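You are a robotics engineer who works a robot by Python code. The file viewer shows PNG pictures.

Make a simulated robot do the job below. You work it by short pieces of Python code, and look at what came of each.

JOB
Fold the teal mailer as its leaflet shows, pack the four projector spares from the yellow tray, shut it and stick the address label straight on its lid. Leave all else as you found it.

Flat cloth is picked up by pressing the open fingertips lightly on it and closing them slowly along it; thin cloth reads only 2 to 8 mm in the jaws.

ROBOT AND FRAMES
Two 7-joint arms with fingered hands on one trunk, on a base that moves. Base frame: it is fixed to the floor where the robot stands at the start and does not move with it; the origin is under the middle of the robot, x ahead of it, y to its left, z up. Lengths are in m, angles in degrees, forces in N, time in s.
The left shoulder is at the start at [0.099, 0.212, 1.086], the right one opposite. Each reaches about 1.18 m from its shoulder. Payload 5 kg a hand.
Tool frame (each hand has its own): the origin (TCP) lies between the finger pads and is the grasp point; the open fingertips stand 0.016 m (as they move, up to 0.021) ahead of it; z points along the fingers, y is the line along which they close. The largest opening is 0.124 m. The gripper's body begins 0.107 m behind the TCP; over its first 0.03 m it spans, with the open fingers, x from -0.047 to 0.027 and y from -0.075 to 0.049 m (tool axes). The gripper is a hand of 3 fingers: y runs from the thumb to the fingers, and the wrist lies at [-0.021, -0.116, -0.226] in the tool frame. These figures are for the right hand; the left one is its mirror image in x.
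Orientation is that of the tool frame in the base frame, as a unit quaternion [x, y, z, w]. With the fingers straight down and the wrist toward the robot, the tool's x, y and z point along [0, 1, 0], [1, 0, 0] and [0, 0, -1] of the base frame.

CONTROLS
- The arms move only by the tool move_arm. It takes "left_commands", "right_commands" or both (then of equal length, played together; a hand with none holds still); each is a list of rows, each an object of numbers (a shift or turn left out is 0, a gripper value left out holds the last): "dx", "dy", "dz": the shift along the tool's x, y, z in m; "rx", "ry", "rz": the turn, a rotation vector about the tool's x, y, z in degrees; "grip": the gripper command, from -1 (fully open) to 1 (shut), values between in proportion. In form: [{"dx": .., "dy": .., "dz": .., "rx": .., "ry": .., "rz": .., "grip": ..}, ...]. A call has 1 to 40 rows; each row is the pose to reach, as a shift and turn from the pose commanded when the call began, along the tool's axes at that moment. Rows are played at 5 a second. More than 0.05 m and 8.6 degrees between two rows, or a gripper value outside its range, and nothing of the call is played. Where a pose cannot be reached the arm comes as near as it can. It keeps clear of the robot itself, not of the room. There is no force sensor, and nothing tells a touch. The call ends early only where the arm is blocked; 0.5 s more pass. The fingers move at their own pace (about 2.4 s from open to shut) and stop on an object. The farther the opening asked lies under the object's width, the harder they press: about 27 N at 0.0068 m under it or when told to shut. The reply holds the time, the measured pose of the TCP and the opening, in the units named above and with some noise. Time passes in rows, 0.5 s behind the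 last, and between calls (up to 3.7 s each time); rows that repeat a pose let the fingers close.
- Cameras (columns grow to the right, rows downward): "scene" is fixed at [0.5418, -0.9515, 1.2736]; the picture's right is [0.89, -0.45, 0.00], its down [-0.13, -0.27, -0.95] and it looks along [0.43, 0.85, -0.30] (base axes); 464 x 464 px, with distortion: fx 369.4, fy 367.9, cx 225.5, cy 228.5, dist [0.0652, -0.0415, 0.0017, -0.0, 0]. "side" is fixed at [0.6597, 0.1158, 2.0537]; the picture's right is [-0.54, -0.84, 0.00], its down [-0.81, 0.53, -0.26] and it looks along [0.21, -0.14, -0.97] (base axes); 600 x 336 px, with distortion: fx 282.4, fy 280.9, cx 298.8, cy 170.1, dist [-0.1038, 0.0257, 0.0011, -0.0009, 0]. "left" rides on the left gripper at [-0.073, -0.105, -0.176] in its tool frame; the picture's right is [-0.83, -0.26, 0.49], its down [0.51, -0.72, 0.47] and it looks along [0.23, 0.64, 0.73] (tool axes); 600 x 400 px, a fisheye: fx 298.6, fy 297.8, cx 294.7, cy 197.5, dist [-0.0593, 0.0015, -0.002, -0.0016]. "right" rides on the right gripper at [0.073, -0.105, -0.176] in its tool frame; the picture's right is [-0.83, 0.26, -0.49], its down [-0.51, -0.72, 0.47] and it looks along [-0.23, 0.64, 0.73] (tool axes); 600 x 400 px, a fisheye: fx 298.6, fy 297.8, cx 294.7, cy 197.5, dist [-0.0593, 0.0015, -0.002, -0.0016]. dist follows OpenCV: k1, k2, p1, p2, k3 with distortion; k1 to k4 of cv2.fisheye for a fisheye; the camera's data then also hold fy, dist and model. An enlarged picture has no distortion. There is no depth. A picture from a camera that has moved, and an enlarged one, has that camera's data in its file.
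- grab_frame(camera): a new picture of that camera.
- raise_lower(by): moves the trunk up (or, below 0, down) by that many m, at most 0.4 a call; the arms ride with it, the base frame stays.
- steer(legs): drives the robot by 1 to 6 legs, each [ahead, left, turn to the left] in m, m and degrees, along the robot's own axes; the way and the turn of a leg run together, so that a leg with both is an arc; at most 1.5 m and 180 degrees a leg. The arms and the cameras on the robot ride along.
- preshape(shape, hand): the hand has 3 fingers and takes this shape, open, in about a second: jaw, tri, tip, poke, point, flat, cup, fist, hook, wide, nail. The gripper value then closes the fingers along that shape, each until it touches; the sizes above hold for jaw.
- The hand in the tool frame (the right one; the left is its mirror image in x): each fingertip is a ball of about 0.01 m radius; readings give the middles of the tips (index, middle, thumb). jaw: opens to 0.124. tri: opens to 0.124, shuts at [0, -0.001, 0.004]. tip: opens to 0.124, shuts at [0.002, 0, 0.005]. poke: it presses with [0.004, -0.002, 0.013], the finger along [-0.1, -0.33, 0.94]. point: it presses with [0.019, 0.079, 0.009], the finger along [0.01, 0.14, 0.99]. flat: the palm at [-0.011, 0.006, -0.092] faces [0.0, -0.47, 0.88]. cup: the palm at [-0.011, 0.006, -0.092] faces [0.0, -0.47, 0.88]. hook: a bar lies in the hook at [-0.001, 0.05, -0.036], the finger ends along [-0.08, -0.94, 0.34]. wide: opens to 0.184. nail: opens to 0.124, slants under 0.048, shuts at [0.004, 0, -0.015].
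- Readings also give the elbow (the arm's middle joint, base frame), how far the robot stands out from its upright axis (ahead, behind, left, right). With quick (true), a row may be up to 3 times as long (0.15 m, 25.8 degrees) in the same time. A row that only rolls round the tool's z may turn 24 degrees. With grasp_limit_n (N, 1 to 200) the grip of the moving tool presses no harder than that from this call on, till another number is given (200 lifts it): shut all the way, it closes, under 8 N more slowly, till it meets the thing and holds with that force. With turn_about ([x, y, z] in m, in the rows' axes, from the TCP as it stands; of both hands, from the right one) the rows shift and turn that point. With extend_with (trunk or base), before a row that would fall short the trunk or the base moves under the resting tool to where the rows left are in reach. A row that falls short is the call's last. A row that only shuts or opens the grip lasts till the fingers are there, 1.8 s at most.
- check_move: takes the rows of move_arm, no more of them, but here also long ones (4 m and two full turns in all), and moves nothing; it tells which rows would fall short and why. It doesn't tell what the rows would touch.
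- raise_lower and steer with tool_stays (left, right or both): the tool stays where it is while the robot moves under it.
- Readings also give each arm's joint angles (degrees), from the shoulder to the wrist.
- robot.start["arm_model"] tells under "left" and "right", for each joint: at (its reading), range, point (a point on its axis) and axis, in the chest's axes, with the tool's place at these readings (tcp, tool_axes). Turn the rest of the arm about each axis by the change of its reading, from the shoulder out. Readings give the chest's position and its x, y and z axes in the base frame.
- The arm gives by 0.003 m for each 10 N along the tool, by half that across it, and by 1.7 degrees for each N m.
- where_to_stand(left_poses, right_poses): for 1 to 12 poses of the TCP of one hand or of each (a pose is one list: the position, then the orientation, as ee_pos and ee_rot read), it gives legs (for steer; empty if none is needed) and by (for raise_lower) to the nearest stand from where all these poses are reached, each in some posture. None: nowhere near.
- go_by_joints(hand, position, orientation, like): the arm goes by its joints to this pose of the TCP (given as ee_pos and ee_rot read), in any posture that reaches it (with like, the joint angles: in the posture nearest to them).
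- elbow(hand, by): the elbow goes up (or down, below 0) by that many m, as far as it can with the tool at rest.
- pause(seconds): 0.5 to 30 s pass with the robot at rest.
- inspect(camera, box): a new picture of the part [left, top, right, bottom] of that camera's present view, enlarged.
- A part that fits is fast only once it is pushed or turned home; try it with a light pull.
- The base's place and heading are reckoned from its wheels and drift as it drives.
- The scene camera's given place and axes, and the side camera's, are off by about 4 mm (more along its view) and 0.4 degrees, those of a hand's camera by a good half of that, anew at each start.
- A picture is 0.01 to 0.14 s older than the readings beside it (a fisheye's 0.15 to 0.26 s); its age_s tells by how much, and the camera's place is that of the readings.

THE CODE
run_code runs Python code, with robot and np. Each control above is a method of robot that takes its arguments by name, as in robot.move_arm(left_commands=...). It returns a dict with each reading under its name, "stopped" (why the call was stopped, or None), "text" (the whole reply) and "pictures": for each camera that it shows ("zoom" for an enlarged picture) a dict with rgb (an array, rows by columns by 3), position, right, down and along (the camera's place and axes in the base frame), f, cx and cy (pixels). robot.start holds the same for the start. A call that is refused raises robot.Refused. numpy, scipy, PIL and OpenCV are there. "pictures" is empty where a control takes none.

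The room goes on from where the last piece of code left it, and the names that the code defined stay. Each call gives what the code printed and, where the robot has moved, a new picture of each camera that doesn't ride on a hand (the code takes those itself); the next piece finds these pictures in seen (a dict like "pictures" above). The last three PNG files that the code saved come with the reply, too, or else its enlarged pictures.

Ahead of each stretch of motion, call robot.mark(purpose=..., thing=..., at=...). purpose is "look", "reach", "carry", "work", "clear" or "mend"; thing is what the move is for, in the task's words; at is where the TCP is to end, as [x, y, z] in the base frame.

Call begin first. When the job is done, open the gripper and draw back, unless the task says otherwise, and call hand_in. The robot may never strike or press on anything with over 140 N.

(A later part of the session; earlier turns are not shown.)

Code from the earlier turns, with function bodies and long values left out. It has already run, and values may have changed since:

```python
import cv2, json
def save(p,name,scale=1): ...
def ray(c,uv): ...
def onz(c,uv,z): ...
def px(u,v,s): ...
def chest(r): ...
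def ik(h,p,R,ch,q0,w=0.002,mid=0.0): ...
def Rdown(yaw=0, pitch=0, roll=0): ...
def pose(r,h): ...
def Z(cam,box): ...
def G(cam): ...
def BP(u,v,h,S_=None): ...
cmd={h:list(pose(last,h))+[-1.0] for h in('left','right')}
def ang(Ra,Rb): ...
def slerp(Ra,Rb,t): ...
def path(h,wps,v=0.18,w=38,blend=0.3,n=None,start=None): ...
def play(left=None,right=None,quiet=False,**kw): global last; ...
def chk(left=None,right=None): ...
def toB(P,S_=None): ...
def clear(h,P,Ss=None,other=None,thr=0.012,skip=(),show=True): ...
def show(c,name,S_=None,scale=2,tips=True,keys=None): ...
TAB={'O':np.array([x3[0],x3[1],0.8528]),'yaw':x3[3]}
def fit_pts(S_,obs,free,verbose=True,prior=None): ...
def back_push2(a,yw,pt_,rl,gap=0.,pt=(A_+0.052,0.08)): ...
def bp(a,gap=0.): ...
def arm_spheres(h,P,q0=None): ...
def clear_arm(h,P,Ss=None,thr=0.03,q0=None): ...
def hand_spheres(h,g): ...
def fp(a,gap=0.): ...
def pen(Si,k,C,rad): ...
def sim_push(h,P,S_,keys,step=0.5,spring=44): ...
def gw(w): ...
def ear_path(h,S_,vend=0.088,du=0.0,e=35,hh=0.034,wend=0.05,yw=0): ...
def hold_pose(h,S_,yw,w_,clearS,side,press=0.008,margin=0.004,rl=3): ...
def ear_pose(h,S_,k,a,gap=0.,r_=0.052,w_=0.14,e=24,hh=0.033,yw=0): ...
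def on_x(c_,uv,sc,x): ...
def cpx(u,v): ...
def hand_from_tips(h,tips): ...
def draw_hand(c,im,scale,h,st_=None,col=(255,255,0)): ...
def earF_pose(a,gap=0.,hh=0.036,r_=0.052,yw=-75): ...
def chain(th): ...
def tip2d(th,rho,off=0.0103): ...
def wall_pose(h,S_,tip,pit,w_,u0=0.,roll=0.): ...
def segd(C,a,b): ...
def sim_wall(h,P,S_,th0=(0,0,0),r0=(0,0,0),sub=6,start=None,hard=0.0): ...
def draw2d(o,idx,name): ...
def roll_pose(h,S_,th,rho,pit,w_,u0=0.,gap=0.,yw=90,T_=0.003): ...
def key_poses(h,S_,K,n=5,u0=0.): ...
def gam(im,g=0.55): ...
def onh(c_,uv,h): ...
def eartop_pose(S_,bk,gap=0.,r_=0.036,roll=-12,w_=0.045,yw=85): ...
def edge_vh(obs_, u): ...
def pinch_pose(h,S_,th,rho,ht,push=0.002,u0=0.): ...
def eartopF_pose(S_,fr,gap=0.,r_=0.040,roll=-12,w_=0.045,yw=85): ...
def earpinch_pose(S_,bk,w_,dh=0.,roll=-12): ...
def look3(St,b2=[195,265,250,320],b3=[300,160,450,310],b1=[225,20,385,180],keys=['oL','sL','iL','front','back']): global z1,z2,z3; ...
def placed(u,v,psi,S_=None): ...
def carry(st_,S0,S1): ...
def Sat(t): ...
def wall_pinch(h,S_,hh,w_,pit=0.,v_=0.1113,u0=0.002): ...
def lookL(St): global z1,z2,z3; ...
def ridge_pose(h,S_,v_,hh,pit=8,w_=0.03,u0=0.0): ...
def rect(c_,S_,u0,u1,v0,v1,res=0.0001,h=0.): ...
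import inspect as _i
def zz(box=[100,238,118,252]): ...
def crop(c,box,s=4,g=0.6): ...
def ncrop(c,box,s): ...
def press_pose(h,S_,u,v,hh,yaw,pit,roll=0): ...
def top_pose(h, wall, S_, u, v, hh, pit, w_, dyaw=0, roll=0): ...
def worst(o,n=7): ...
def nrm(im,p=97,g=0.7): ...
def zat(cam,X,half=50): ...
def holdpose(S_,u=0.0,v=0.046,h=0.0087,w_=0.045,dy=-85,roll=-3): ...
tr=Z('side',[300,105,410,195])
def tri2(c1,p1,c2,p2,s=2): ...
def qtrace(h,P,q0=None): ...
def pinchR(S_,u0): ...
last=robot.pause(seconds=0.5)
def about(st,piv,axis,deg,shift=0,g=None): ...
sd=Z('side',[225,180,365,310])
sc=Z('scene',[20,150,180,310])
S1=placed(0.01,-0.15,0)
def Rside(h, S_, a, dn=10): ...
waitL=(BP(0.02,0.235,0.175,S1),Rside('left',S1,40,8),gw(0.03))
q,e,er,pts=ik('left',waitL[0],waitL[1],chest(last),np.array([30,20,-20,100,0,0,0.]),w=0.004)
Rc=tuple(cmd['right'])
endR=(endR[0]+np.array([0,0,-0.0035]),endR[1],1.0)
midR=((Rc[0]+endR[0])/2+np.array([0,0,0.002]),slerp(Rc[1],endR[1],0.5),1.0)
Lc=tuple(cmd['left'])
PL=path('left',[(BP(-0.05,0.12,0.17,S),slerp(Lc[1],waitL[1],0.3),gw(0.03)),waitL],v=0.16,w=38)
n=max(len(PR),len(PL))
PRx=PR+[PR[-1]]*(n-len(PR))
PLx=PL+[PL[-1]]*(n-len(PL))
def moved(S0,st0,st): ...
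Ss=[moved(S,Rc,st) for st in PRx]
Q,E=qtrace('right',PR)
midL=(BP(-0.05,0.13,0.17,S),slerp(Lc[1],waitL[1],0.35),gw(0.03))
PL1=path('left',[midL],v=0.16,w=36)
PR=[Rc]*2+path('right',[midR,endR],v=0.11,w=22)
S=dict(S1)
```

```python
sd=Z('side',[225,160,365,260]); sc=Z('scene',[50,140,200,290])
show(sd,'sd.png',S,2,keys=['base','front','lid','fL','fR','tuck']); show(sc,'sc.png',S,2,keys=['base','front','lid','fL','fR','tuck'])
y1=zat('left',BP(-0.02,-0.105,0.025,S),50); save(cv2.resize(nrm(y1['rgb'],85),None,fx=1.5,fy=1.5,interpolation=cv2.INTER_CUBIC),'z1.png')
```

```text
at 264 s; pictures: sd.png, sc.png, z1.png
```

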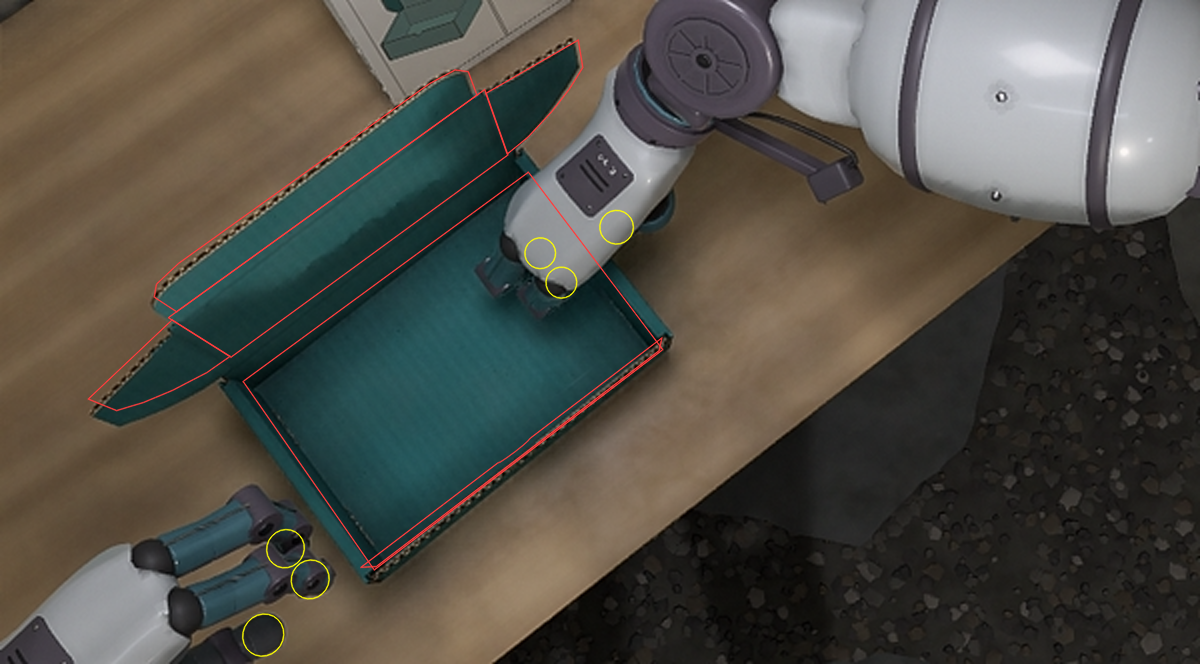

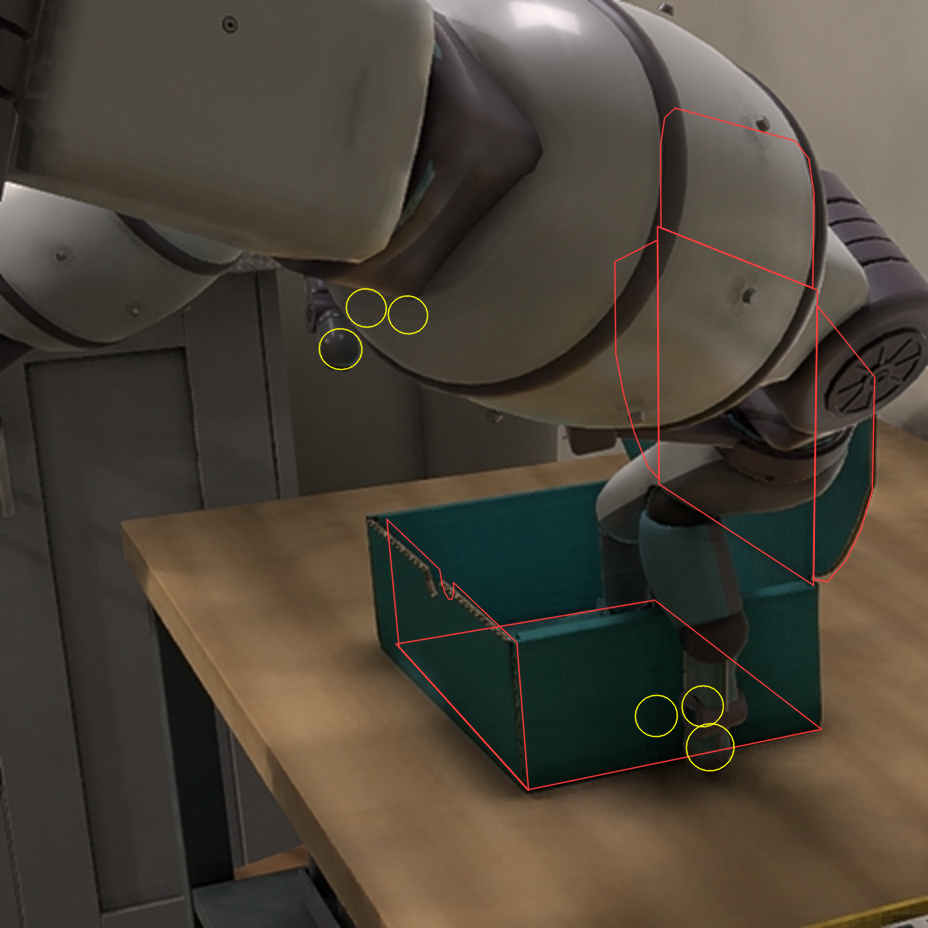

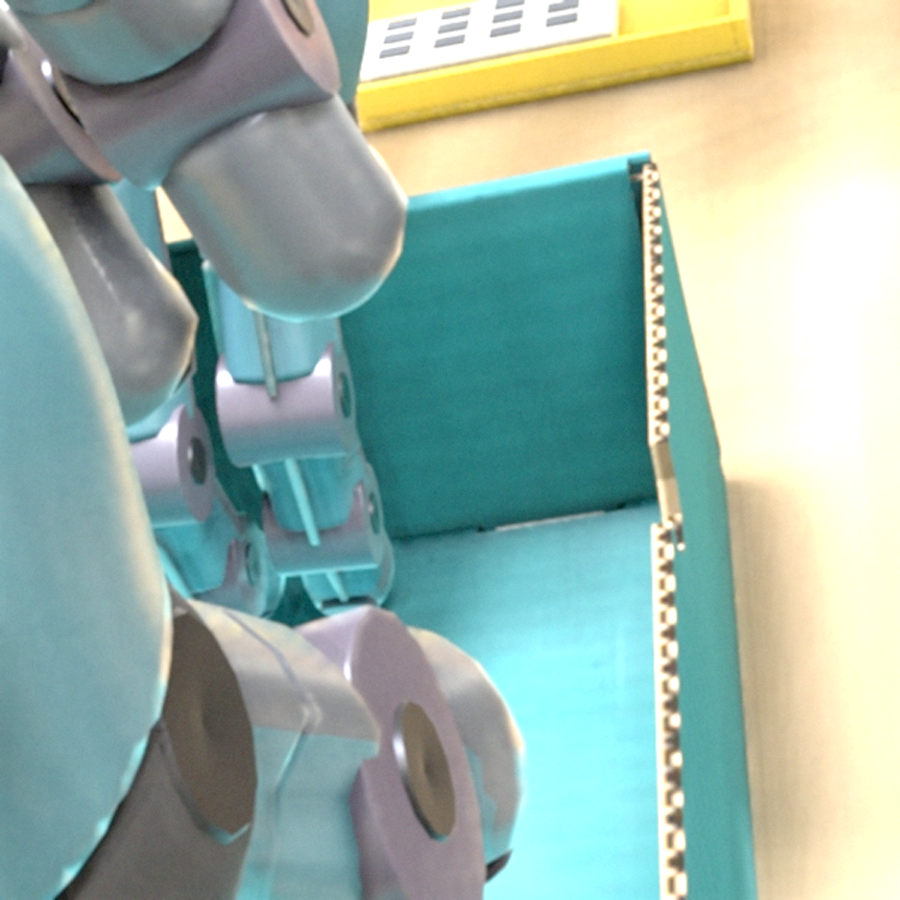

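```python
obs=[(sd,2,(372,578),'front',(-0.1458,0.1125,-0.001)),(sd,2,(665,340),'front',(-0.1458,-0.1125,-0.001)),(sd,2,(93,413),'fL',(0.2618,0.1675,-0.001)),(sd,2,(575,40),'fR',(0.2618,-0.1675,-0.001)),
     (sd,2,(220,385),'oL',(0.0748,0.1888,-0.001)),(sd,2,(523,149),'oR',(0.0748,-0.1888,-0.001)),(sc,2,(368,518),'oL',(-0.0748,0.1888,-0.001)),(sc,2,(515,641),'oR',(-0.0748,-0.1888,-0.001)),(sc,2,(528,790),'oR',(-0.0748,-0.1146,-0.002)),(sc,2,(822,729),'oR',(0.0748,-0.1146,-0.002))]
S=fit_pts(dict(S),obs,['x','y','yaw','lid','front'])
ts=Z('scene',[155,265,255,345]); ts2=Z('scene',[215,280,315,360])
show(ts,'ts.png',None,2.4,tips=False); show(ts2,'ts2.png',None,2.4,tips=False)
```

```text
{'x': 0.8138, 'y': 0.1367, 'yaw': 5.3, 'lid': 0.5, 'front': 88.7} res mm [0.3 1.2 0.6 1.3 3.3 2.8 0.9 0.3 2.1 0.5]
at 264 s; pictures: ts.png, ts2.png
```

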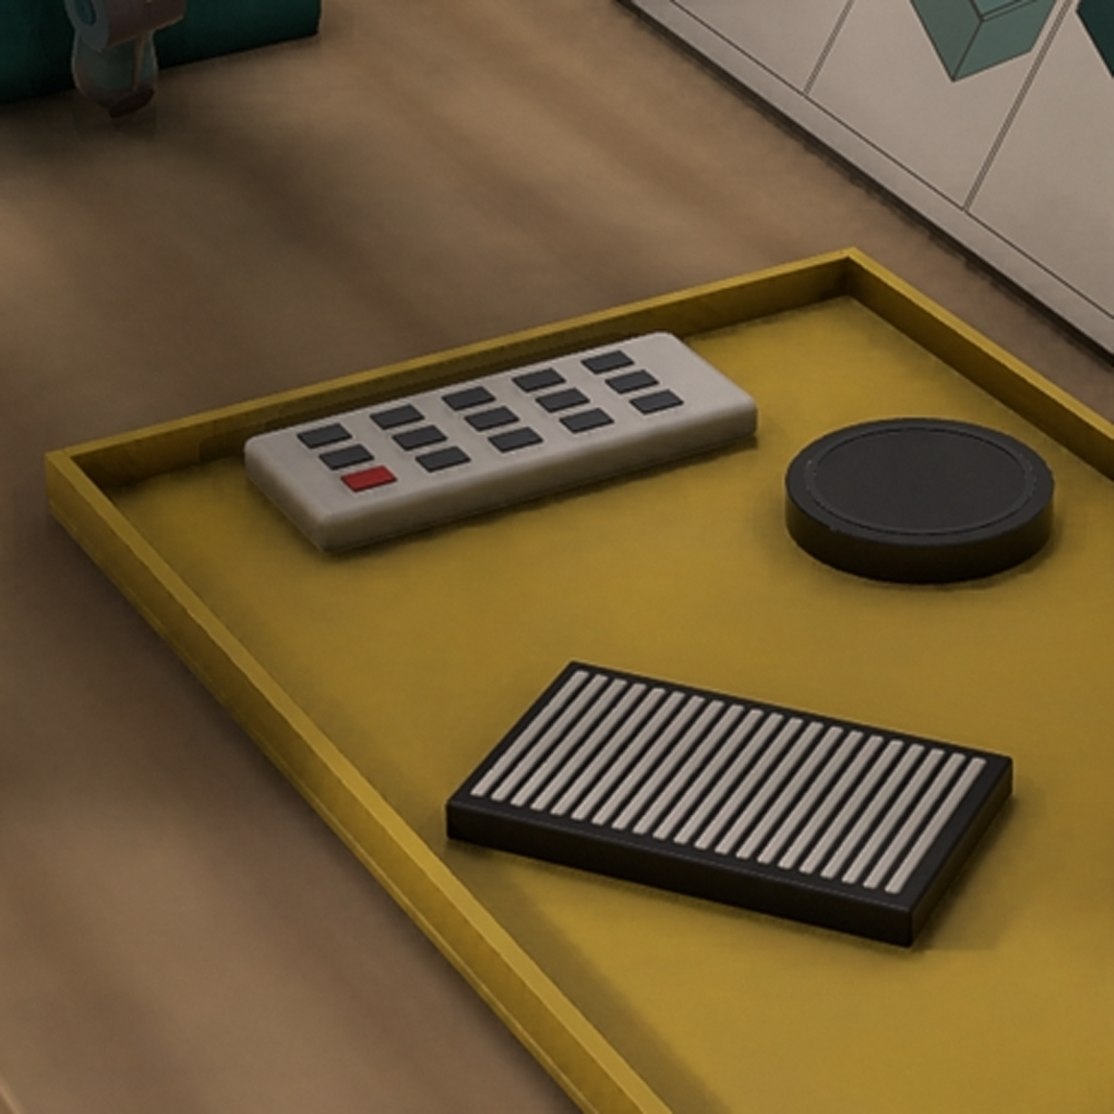

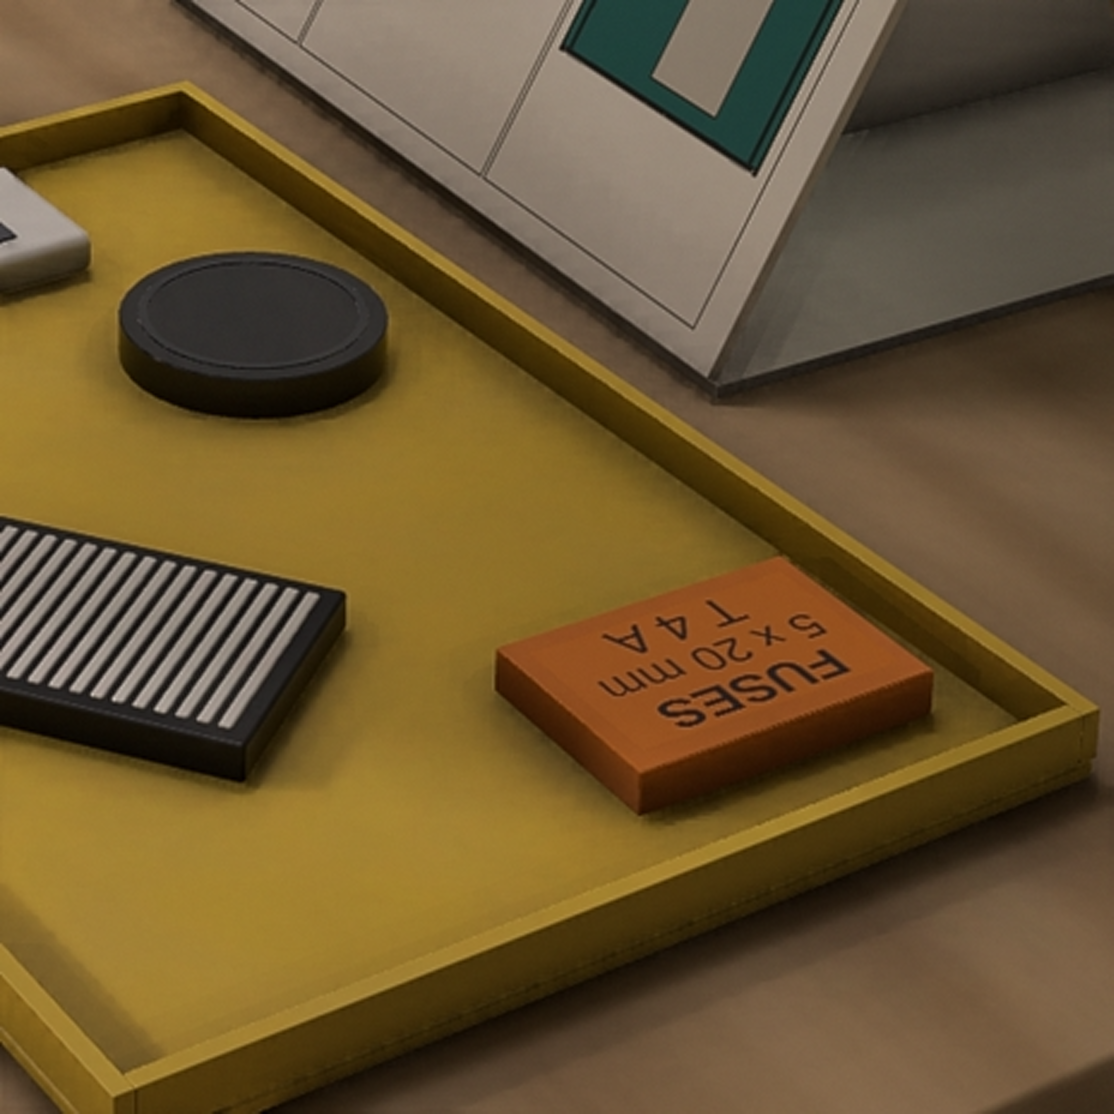

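```python
def tri3(c1,p1,s1,c2,p2,s2):
    o1,d1=np.array(c1['position']),np.array(ray(c1,px(*p1,s1))); o2,d2=np.array(c2['position']),np.array(ray(c2,px(*p2,s2)))
    t=np.linalg.lstsq(np.c_[d1,-d2],o2-o1,rcond=None)[0]; A=o1+t[0]*d1; B=o2+t[1]*d2
    return (A+B)/2,np.linalg.norm(A-B)
PT={}
L=[('trFL',ts,(46,453),(527,593)),('trBL',ts,(853,247),(320,342)),('trBR',ts2,(1099,709),(684,72)),('trFR',ts2,(131,1092),(894,306)),
   ('fi1',ts,(573,661),(623,400)),('fi2',ts,(1012,757),(654,268)),('fi3',ts,(911,910),(738,289)),('fi4',ts,(447,802),(707,422)),
   ('fu1',ts2,(496,651),(678,228)),('fu2',ts2,(781,556),(616,151)),('fu3',ts2,(932,672),(668,113)),('fu4',ts2,(639,772),(731,187)),
   ('re1',ts,(243,440),(504,527)),('re2',ts,(668,329),(397,401)),('re3',ts,(760,403),(447,363)),('re4',ts,(322,518),(553,490)),('red',ts,(369,477),(529,479)),
   ('cap',ts,(920,478),(494,305))]
for k,c,p1,p2 in L:
    X,e=tri3(c,p1,2.4,tr,p2,2); PT[k]=X; print(k,X.round(4),round(e,4),toB(X,TAB).round(4))
def vlen(c,ptop,pbot,X,s=2.4):
    o=np.array(c['position']); d=np.array(ray(c,px(*pbot,s))); t=np.linalg.norm((X-o)[:2])/np.linalg.norm(d[:2]); return X[2]-(o+t*d)[2]
print('heights',vlen(ts,None,(911,945),PT['fi3']),vlen(ts2,None,(641,812),PT['fu4']),vlen(ts,None,(325,550),PT['re4']),vlen(ts2,None,(1095,768),PT['trBR']),vlen(ts,None,(851,297),PT['trBL']))
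IT={}
for n_,k in (('filter','fi'),('fuses','fu'),('remote','re')):
    C=np.array([PT[k+str(i)] for i in (1,2,3,4)]); a=(C[1]-C[0]+C[2]-C[3])/2; b=(C[3]-C[0]+C[2]-C[1])/2
    IT[n_]=dict(c=C.mean(0),L=np.linalg.norm(a),W=np.linalg.norm(b),yaw=np.degrees(np.arctan2(a[1],a[0]))); print(n_,IT[n_],np.degrees(np.arctan2(b[1],b[0])))
e1=onz(ts,px(786,482,2.4),PT['cap'][2]); e2=onz(ts,px(1054,482,2.4),PT['cap'][2]); print('cap d',np.linalg.norm(e1-e2))
```

```text
trFL [ 0.7514 -0.1971  0.8652] 0.0016 [-0.077  -0.479   0.0124]
trBL [ 0.9502 -0.1833  0.8652] 0.0008 [ 0.1223 -0.4778  0.0124]
trBR [ 0.9716 -0.4819  0.8655] 0.0004 [ 0.1248 -0.7772  0.0127]
trFR [ 0.7739 -0.4956  0.8652] 0.0033 [-0.0734 -0.7784  0.0124]
fi1 [ 0.8174 -0.3187  0.8622] 0.0017 [-0.0188 -0.6046  0.0094]
fi2 [ 0.8757 -0.3865  0.8626] 0.0006 [ 0.0351 -0.6759  0.0098]
fi3 [ 0.8353 -0.4216  0.8633] 0.0005 [-0.0074 -0.7084  0.0105]
fi4 [ 0.7773 -0.3532  0.8624] 0.0012 [-0.061  -0.6365  0.0096]
fu1 [ 0.8893 -0.4156  0.8625] 0.0015 [ 0.0469 -0.7058  0.0097]
fu2 [ 0.9527 -0.4138  0.8636] 0.0011 [ 0.1102 -0.708   0.0108]
fu3 [ 0.9549 -0.4571  0.8634] 0.0003 [ 0.1097 -0.7513  0.0106]
fu4 [ 0.8917 -0.4594  0.8637] 0.0009 [ 0.0465 -0.7496  0.0109]
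re1 [ 0.7913 -0.2093  0.8648] 0.0001 [-0.038  -0.4938  0.012 ]
re2 [ 0.8932 -0.2015  0.8645] 0.0018 [ 0.0643 -0.4924  0.0117]
re3 [ 0.8963 -0.2416  0.8637] 0.0015 [ 0.0648 -0.5326  0.0109]
re4 [ 0.794  -0.2479  0.8644] 0.0005 [-0.0377 -0.5325  0.0116]
red [ 0.8075 -0.2393  0.8663] 0.0008 [-0.0237 -0.5247  0.0135]
cap [ 0.9107 -0.2877  0.8644] 0.0007 [ 0.0762 -0.5795  0.0116]
heights 0.006860760282713763 0.008024872369705838 0.007247656333091657 0.011913912487026002 0.012633870105357214
filter {'c': array([ 0.8264, -0.37  ,  0.8626]), 'L': np.float64(0.08958157066389255), 'W': np.float64(0.053191529376453744), 'yaw': np.float64(-49.48751263670821)} -139.09744760950576
fuses {'c': array([ 0.9222, -0.4365,  0.8633]), 'L': np.float64(0.06333237108162115), 'W': np.float64(0.043599660004774526), 'yaw': np.float64(1.834828889980057)} -86.9589535235929
remote {'c': array([ 0.8437, -0.2251,  0.8643]), 'L': np.float64(0.10240055750568756), 'W': np.float64(0.03944469011314221), 'yaw': np.float64(3.9654921798100378)} -85.82873227919812
cap d 0.055487389028257415
at 264 s; pictures: none, as the robot has not moved
```

```python
IT['cap']=dict(c=PT['cap'],L=0.0555,W=0.0555,yaw=0)
ZF=0.8538
def grasp(c,yaw,w_,z,roll=0,pit=0):
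    R=Rdown(yaw,pit,roll); off=np.array([-0.002,0,0.0])
    return (np.array([c[0],c[1],z])-R@off,R,gw(w_))
by=S['yaw']
cand={'filter pick':grasp(IT['filter']['c'],40.7,0.07,0.8698),'filter pick long':grasp(IT['filter']['c'],130.5,0.11,0.8698),
 'fuses pick':grasp(IT['fuses']['c'],-87.6,0.05,0.8698),'fuses pick92':grasp(IT['fuses']['c'],92.4,0.05,0.8698),'cap pick':grasp(IT['cap']['c'],75,0.07,0.8698),'remote pick':grasp(IT['remote']['c'],4,0.116,0.8698),
 'filter place':grasp(BP(0,0.045,0,S),by,0.062,0.8698),'fuses place':grasp(BP(0,-0.045,0,S),by,0.053,0.8698),'cap place':grasp(BP(0,0.03,0,S),by+90,0.065,0.878),
 'remote place':grasp(BP(0.047,0.0,0,S),by+90,0.112,0.872,roll=12),'remote place-':grasp(BP(0.047,0.0,0,S),by+90,0.112,0.872,roll=-12),'remote place0':grasp(BP(0.025,0.0,0,S),by+90,0.112,0.8698)}
ch=chest(last)
for k,st in cand.items():
    q,e,er,pts=ik('right',st[0],st[1],ch,np.array([60,40,-50,90,60,-70,-20.]),w=0.004)
    print(k,q.round(0),round(e,4),'|',worst(clear('right',[st],S,thr=0.03,skip=('base','table','eFL','eFR','eBL','eBR','oL','oR','sL','sR'),show=False),6))
```

```text
filter pick [ 45.  65. -18.  78.  94. -66. -50.] 0.0 | tray/idxT -13@0, tray/midT -13@0, tray/thT -12@0, tray/mid3 -5@0, tray/idx3 -5@0, tray/mid2 0@0
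filter pick long [  83.   51.  -53.   45.   92. -115. -138.] 0.0001 | tray/idxT -13@0, tray/midT -13@0, tray/thT -12@0, tray/mid3 -4@0, tray/idx3 -4@0, tray/th3 1@0
fuses pick [ 67.  47. -30.  68.  17. -96.  85.] 0.0 | tray/idxT -13@0, tray/midT -13@0, tray/thT -12@0, tray/mid3 -6@0, tray/idx3 -5@0, tray/mid2 -1@0
fuses pick92 [  95.   40.  -37.    9.   76.  -99. -126.] 0.0157 | tray/idxT -13@0, tray/midT -13@0, tray/thT -12@0, tray/mid3 -6@0, tray/idx3 -5@0, tray/mid2 -1@0
cap pick [ 71.  48. -29.  57.  90. -90. -81.] 0.0 | tray/idxT -13@0, tray/midT -13@0, tray/thT -12@0, tray/mid3 -5@0, tray/idx3 -5@0, tray/mid2 0@0
remote pick [ 43.  63. -23. 103.  53. -59.  21.] 0.0 | tray/idxT -13@0, tray/midT -13@0, tray/thT -12@0, tray/idx3 -4@0, tray/mid3 -4@0, tray/th3 1@0
filter place [ 51.  25. -39. 117.  16. -92.  40.] 0.0 | back/mid1 -1@0, back/mid2 -1@0, lid/mid1 3@0, lid/mid2 3@0, front/th2 9@0, front/th1 9@0
fuses place [ 49.  34. -33. 118.  23. -87.  37.] 0.0 | back/mid1 2@0, back/mid2 2@0, lid/mid1 6@0, lid/mid2 6@0, front/th1 11@0, back/idx1 12@0
cap place [ 68.  35. -46.  97.  83. -82. -50.] 0.0 | iL/mid1 -1@0, iL/mid2 -1@0, tuck/drum 10@0, iL/idx1 11@0, iL/idx2 11@0, lid/drum 18@0
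remote place [ 73.  28. -44.  78.  88. -93. -55.] 0.0 | tuck/drum -23@0, lid/palm -18@0, lid/drum -17@0, lid/flange -17@0, fR/drum -12@0, lid/mid1 -12@0
remote place- [ 67.  37. -45.  96.  79. -74. -59.] 0.0 | back/mid2 3@0, back/midT 3@0, back/mid3 4@0, back/mid1 9@0, lid/mid1 10@0, lid/mid2 10@0
remote place0 [ 68.  34. -45.  92.  84. -83. -55.] 0.0 | tuck/drum -12@0, lid/drum -6@0, fR/drum -2@0, lid/flange 4@0, tuck/flange 6@0, fR/flange 8@0
at 264 s; pictures: none, as the robot has not moved
```

```python
Rc=tuple(cmd['right'])
gF=grasp(IT['filter']['c'],40.7,0.07,0.8698); preF=(gF[0]+np.array([0,0,0.03]),gF[1],gF[2])
up=(Rc[0]+np.array([-0.003,0,0.10]),Rc[1],gw(0.034))
PR=path('right',[up,(np.array([0.80,-0.12,0.985]),Rdown(78,0,0),gw(0.05)),(gF[0]+np.array([0,0.03,0.085]),Rdown(45,0,0),gF[2]),preF],v=0.22,w=38,blend=0.35)
waitL=(BP(0.02,0.24,0.175,S),Rside('left',S,40,8),gw(0.03))
PL=path('left',[waitL],v=0.16,w=38)
print(len(PR),len(PL)); print(worst(clear('right',PR,S,thr=0.03,skip=('base','table','eFL','eFR','eBL','eBR'),show=False),8)); clear_arm('right',PR,S)
print(worst(clear('left',PL,S,thr=0.05,show=False),4))
Q,E=qtrace('right',PR); print(Q[-1].round(0),E.max())
robot.mark(purpose='reach',thing='air filter in the yellow tray',at=[float(x) for x in gF[0]])
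play(left=PL,right=PR)
g=G('right'); show(g,'g.png',None,2)
```

```text
14 16
oR/thT 11@0, sR/thT 11@1, iR/midT 12@0, sR/midT 13@1, iR/idxT 13@0, sR/idxT 14@1, iR/thT 17@0, tray/idxT 17@13
right arm: 

[ 114.   78. -110.   80.  127.  -46.  -58.] 1.985643733288559e-06
t 268.2 rows 16
left pos [0.8112 0.3775 1.0289] err mm [-0.4 -0.   1.1] deg [ 0.  -0.2 -0.4] w 0.0287 q [18.2, -3.7, 2.3, 132.1, 14.1, -44.7, 70.4] 
   tips [[-0.0079, 0.0241, 0.0046], [0.0149, 0.0246, 0.0037], [-0.0002, -0.0259, 0.0046]]
right pos [ 0.8228 -0.3679  0.9005] err mm [-2.3  0.6  0.7] deg [0.2 0.2 0.1] w 0.0674 q [114.2, 78.2, -110.7, 79.8, 126.8, -45.7, -58.1] 
   tips [[0.0087, 0.0442, 0.0049], [-0.0155, 0.0434, 0.0058], [-0.0014, -0.0457, 0.0044]]
at 268 s; pictures: scene, side, g.png
```

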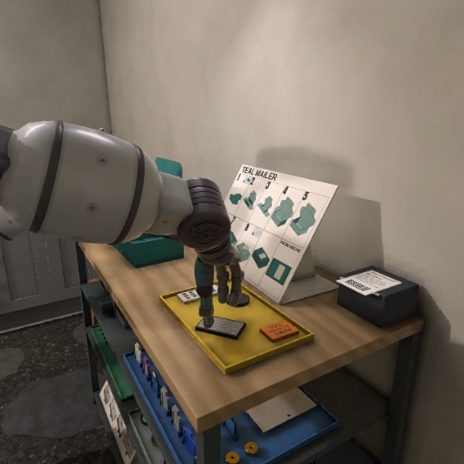

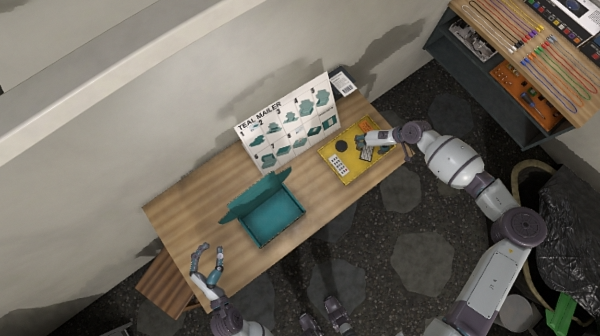

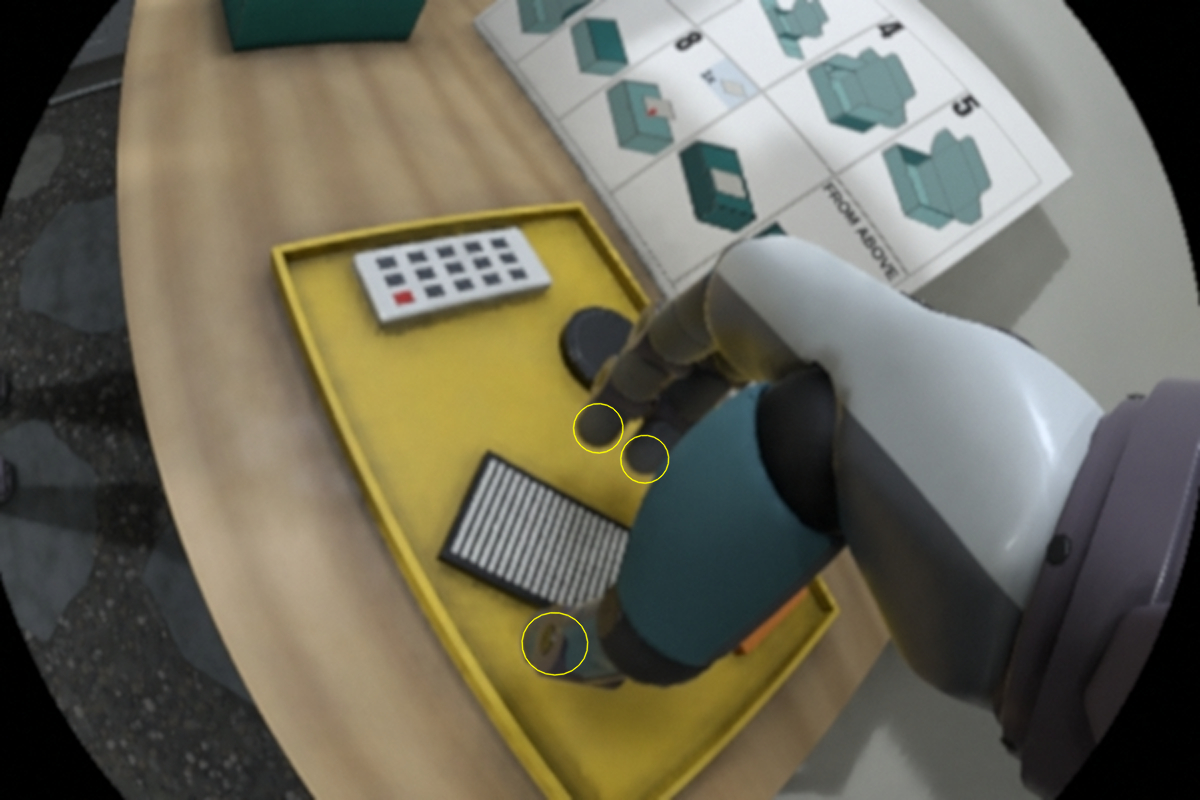

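```python
for k,p in (('fi1',(489,451)),('fi4',(439,557)),('trFL',(271,247)),('trBL',(585,201)),('trBR',(839,610)),('red',(403,297))):
    X=onz(g,px(*p,2),PT[k][2]); print(k,((X-PT[k])*1000).round(1))
l1=Z('right',[255,0,405,130]); save(cv2.resize(l1['rgb'],None,fx=2,fy=2,interpolation=cv2.INTER_CUBIC),'l1.png')
sd=Z('side',[200,150,340,260]); show(sd,'sd.png',S,2,keys=['base','front','lid','fL','fR','tuck'])
```

```text
fi1 [2.1 0.3 0. ]
fi4 [1.3 0.7 0. ]
trFL [2.1 1.1 0. ]
trBL [5.1 2.4 0. ]
trBR [0.3 4.4 0. ]
red [1.5 1.5 0. ]
at 268 s; pictures: l1.png, sd.png
```

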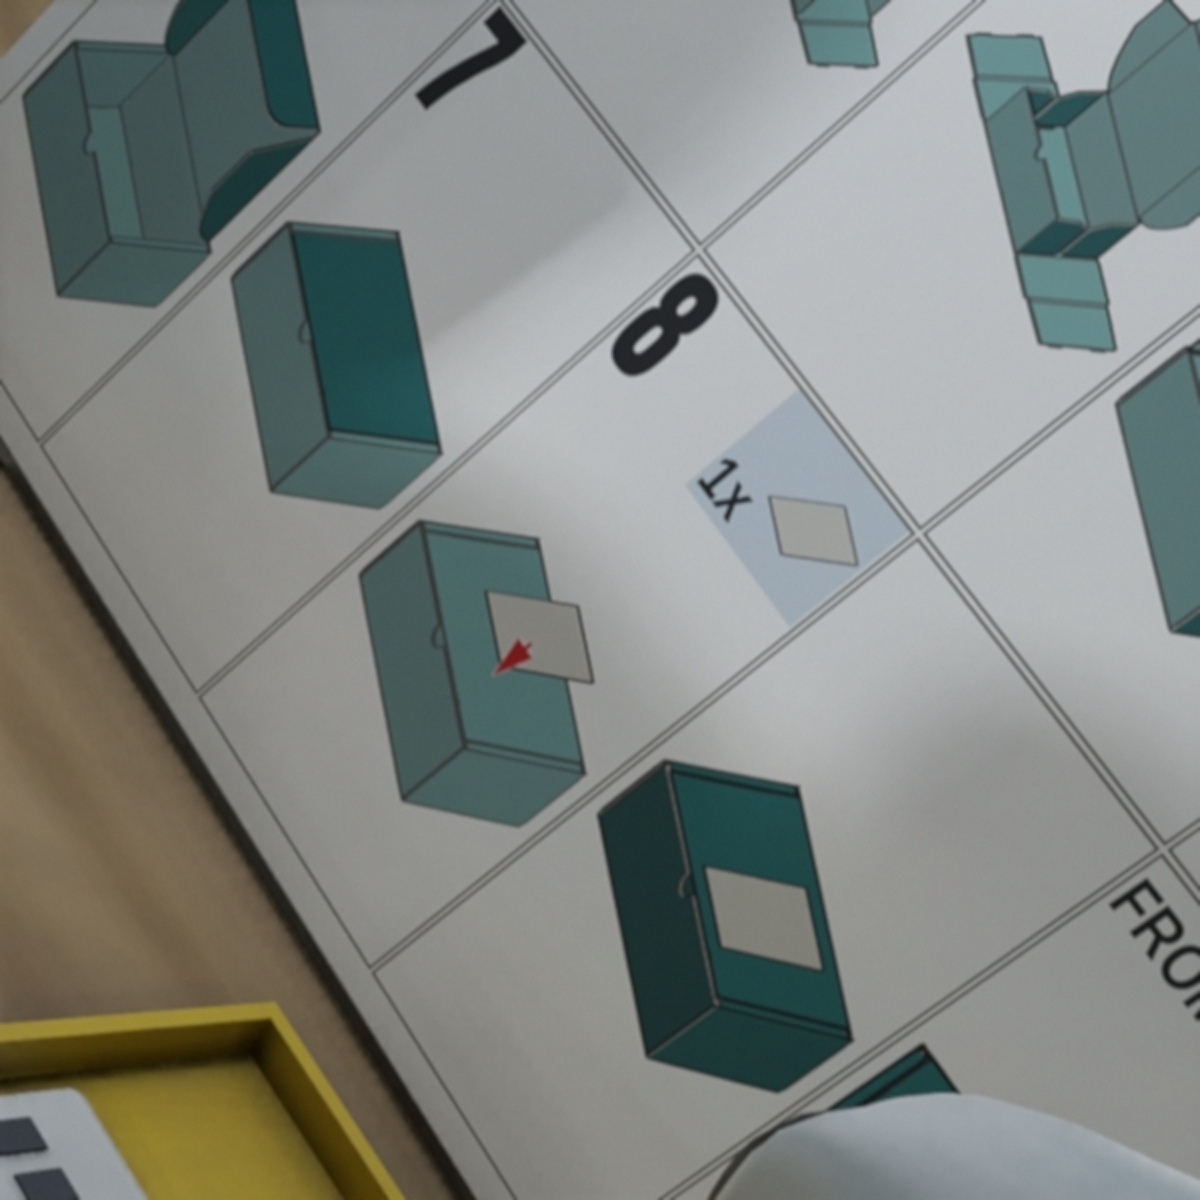

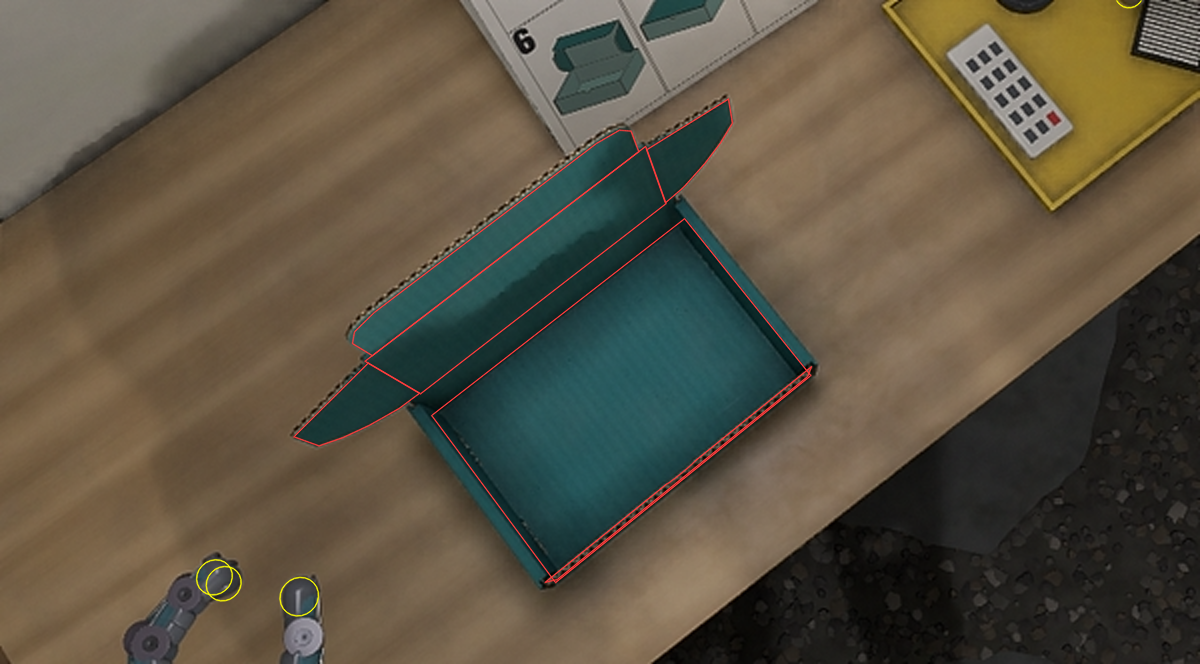

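```python
OFF=np.array([0.002,0.001,0])
gF=grasp(IT['filter']['c']+OFF,40.7,0.068,0.8698)
P=path('right',[gF],v=0.07)
play(right=P+[(gF[0],gF[1],gw(0.04))],grasp_limit_n=15)
a=Z('scene',[185,290,262,350]); save(cv2.resize(nrm(a['rgb']),None,fx=2,fy=2,interpolation=cv2.INTER_CUBIC),'a.png')
```

```text
t 270.4 rows 5
right pos [ 0.8273 -0.3668  0.8705] err mm [0.2 0.7 0.7] deg [0.2 0.2 0.1] w 0.0496 q [110.3, 76.6, -110.0, 77.9, 129.2, -43.4, -61.0] 
   tips [[0.009, 0.0325, 0.005], [-0.0162, 0.0341, 0.0049], [0.0002, -0.0349, 0.0033]]
at 270 s; pictures: scene, side, a.png
```

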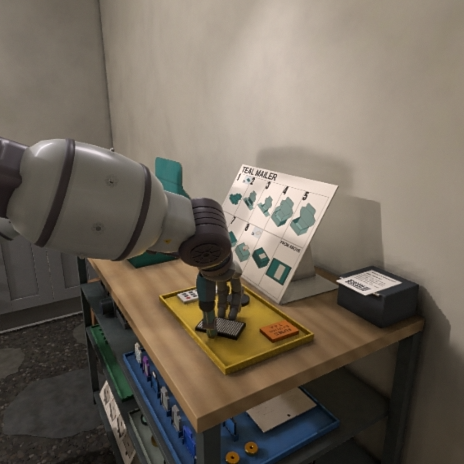

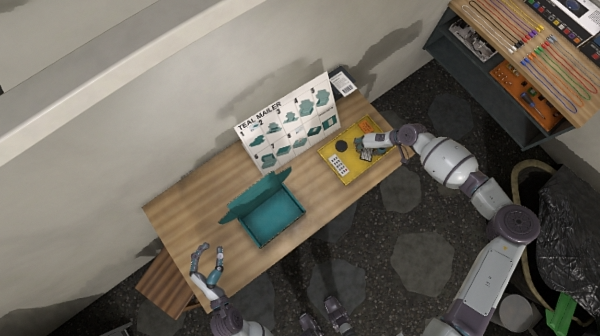

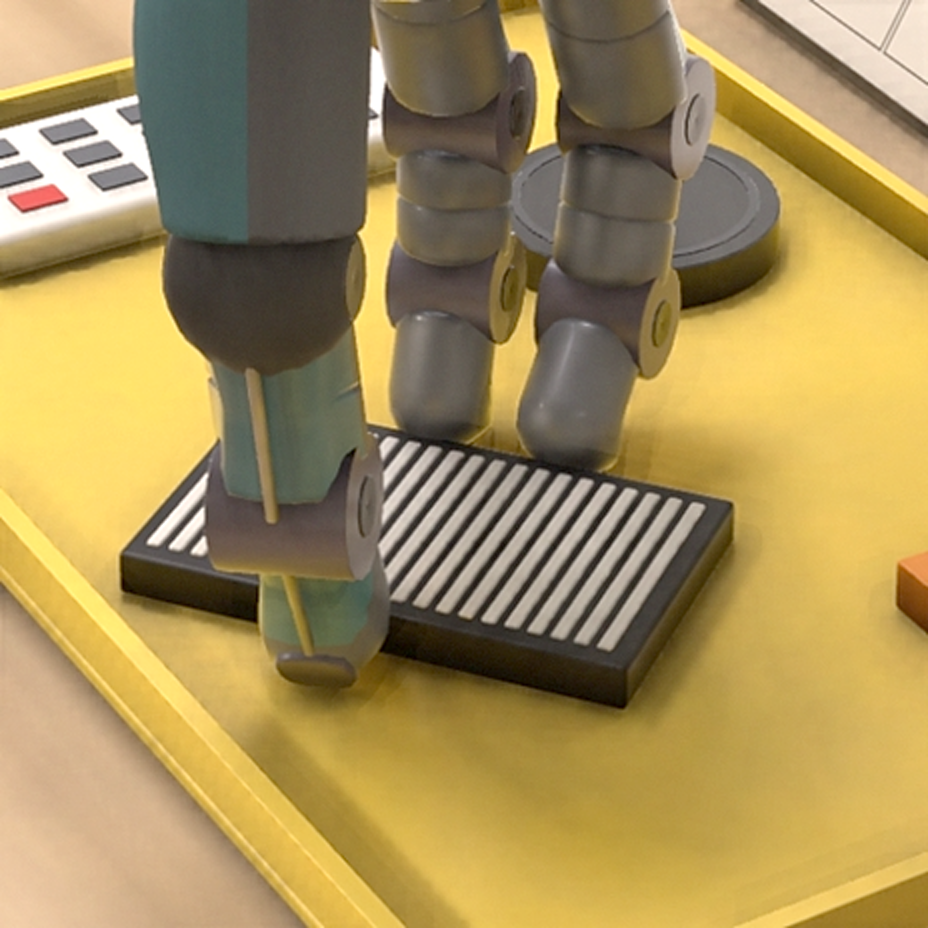

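```python
Rc=tuple(cmd['right'])
plF=grasp(BP(-0.005,0.038,0,S),S['yaw'],0.04,0.8528+0.0170)
robot.mark(purpose='carry',thing='air filter',at=[float(x) for x in plF[0]])
play(right=[(Rc[0]+np.array([0,0,d]),Rc[1],Rc[2]) for d in (0.004,0.014,0.028)])
a=Z('scene',[185,280,262,350]); save(cv2.resize(nrm(a['rgb']),None,fx=2,fy=2,interpolation=cv2.INTER_CUBIC),'a.png')
```

```text
t 271.5 rows 3
right pos [ 0.8277 -0.3663  0.8981] err mm [0.6 1.2 0.3] deg [0.2 0.1 0.1] w 0.0387 q [112.2, 77.7, -108.7, 79.1, 126.5, -45.8, -58.2] 
   tips [[0.0099, 0.0292, 0.0048], [-0.0164, 0.0307, 0.0052], [0.0011, -0.0304, 0.0047]]
at 271 s; pictures: scene, side, a.png
```

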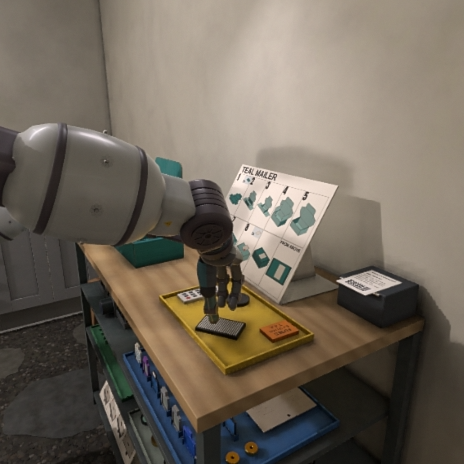

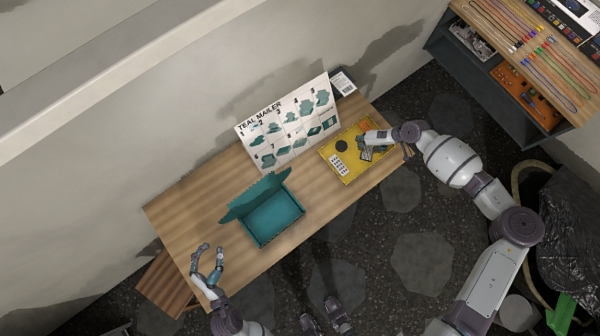

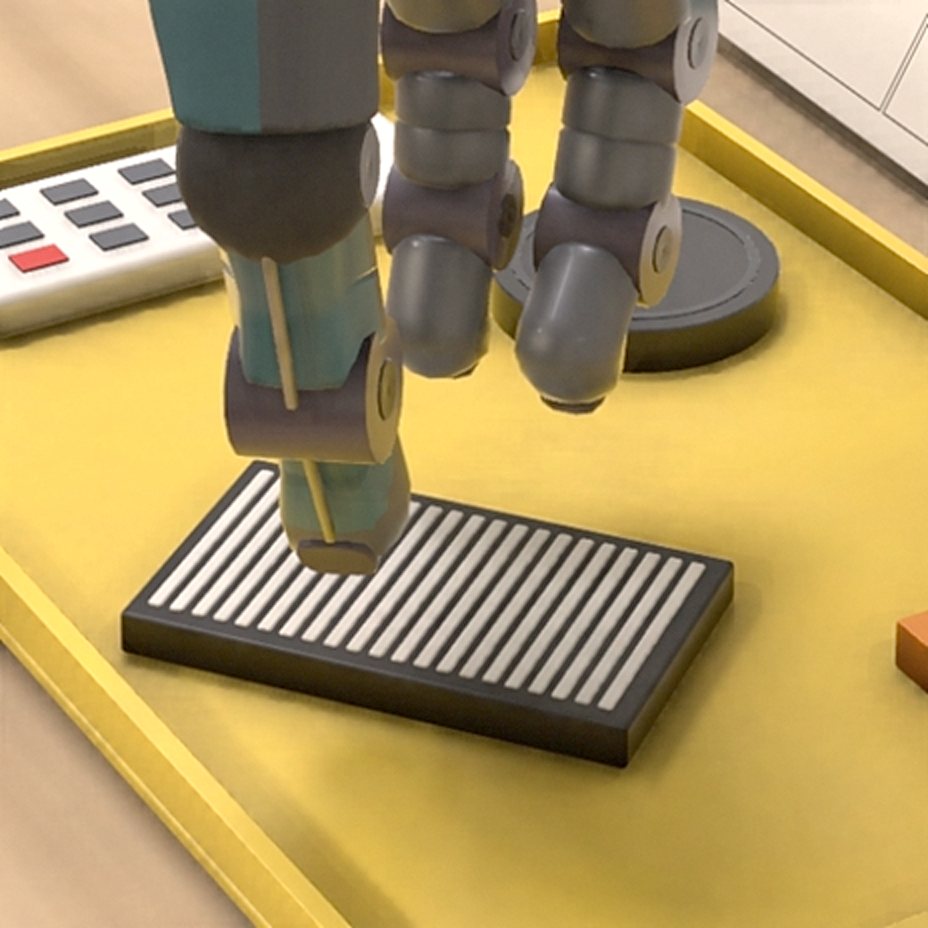

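```python
p,R=pose(last,'right')[:2]
T=[p+R@np.array(t) for t in last['right_fingertips']]; print(np.round(T,4))
im=cv2.resize(nrm(a['rgb']),None,fx=2,fy=2,interpolation=cv2.INTER_CUBIC)
o=np.array(a['position'])
for nm_,pp,X in (('idx centre',(438,335),T[0]),('mid centre',(568,355),T[1]),('mid nail',(575,413),T[1]),('th nail',(340,574),T[2])):
    d=np.array(ray(a,px(*pp,2))); t=np.linalg.norm((X-o)[:2])/np.linalg.norm(d[:2]); Y=o+t*d; print(nm_,Y.round(4),((Y-X)*1000).round(1))
for k,pt,pb in (('fi3',(628,730),(626,767)),('fi4',(122,614),(123,651)),('fi2',(734,563),(734,599))):
    X=onz(a,px(*pt,2),PT[k][2]); print(k,X.round(4),vlen(a,None,pb,X,2))
X=onz(a,px(700,300,2),PT['cap'][2]); print('cap',vlen(a,None,(660,369),onz(a,px(660,329,2),PT['cap'][2]),2))
y1=Z('right',[250,190,350,270]); save(cv2.resize(nrm(y1['rgb']),None,fx=2,fy=2,interpolation=cv2.INTER_CUBIC),'z1.png')
y2=Z('scene',[195,290,255,340]); save(cv2.resize(nrm(y2['rgb'])[60:330,100:370],None,fx=4,fy=4,interpolation=cv2.INTER_CUBIC),'z2.png')
```

```text
[[ 0.8433 -0.3397  0.8934]
 [ 0.8616 -0.3586  0.8929]
 [ 0.804  -0.3853  0.8934]]
idx centre [ 0.8431 -0.3396  0.8902] [-0.2  0.1 -3.1]
mid centre [ 0.8592 -0.3573  0.8911] [-2.4  1.3 -1.7]
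mid nail [ 0.8604 -0.3579  0.8799] [ -1.3   0.7 -12.9]
th nail [ 0.803  -0.3849  0.8793] [ -1.    0.5 -14.1]
fi3 [ 0.8353 -0.4231  0.8633] 0.006797636723236189
fi4 [ 0.777  -0.3548  0.8624] 0.007045080678172333
fi2 [ 0.8753 -0.3874  0.8626] 0.006958209463209797
cap 0.008337540811641952
at 271 s; pictures: z1.png, z2.png
```

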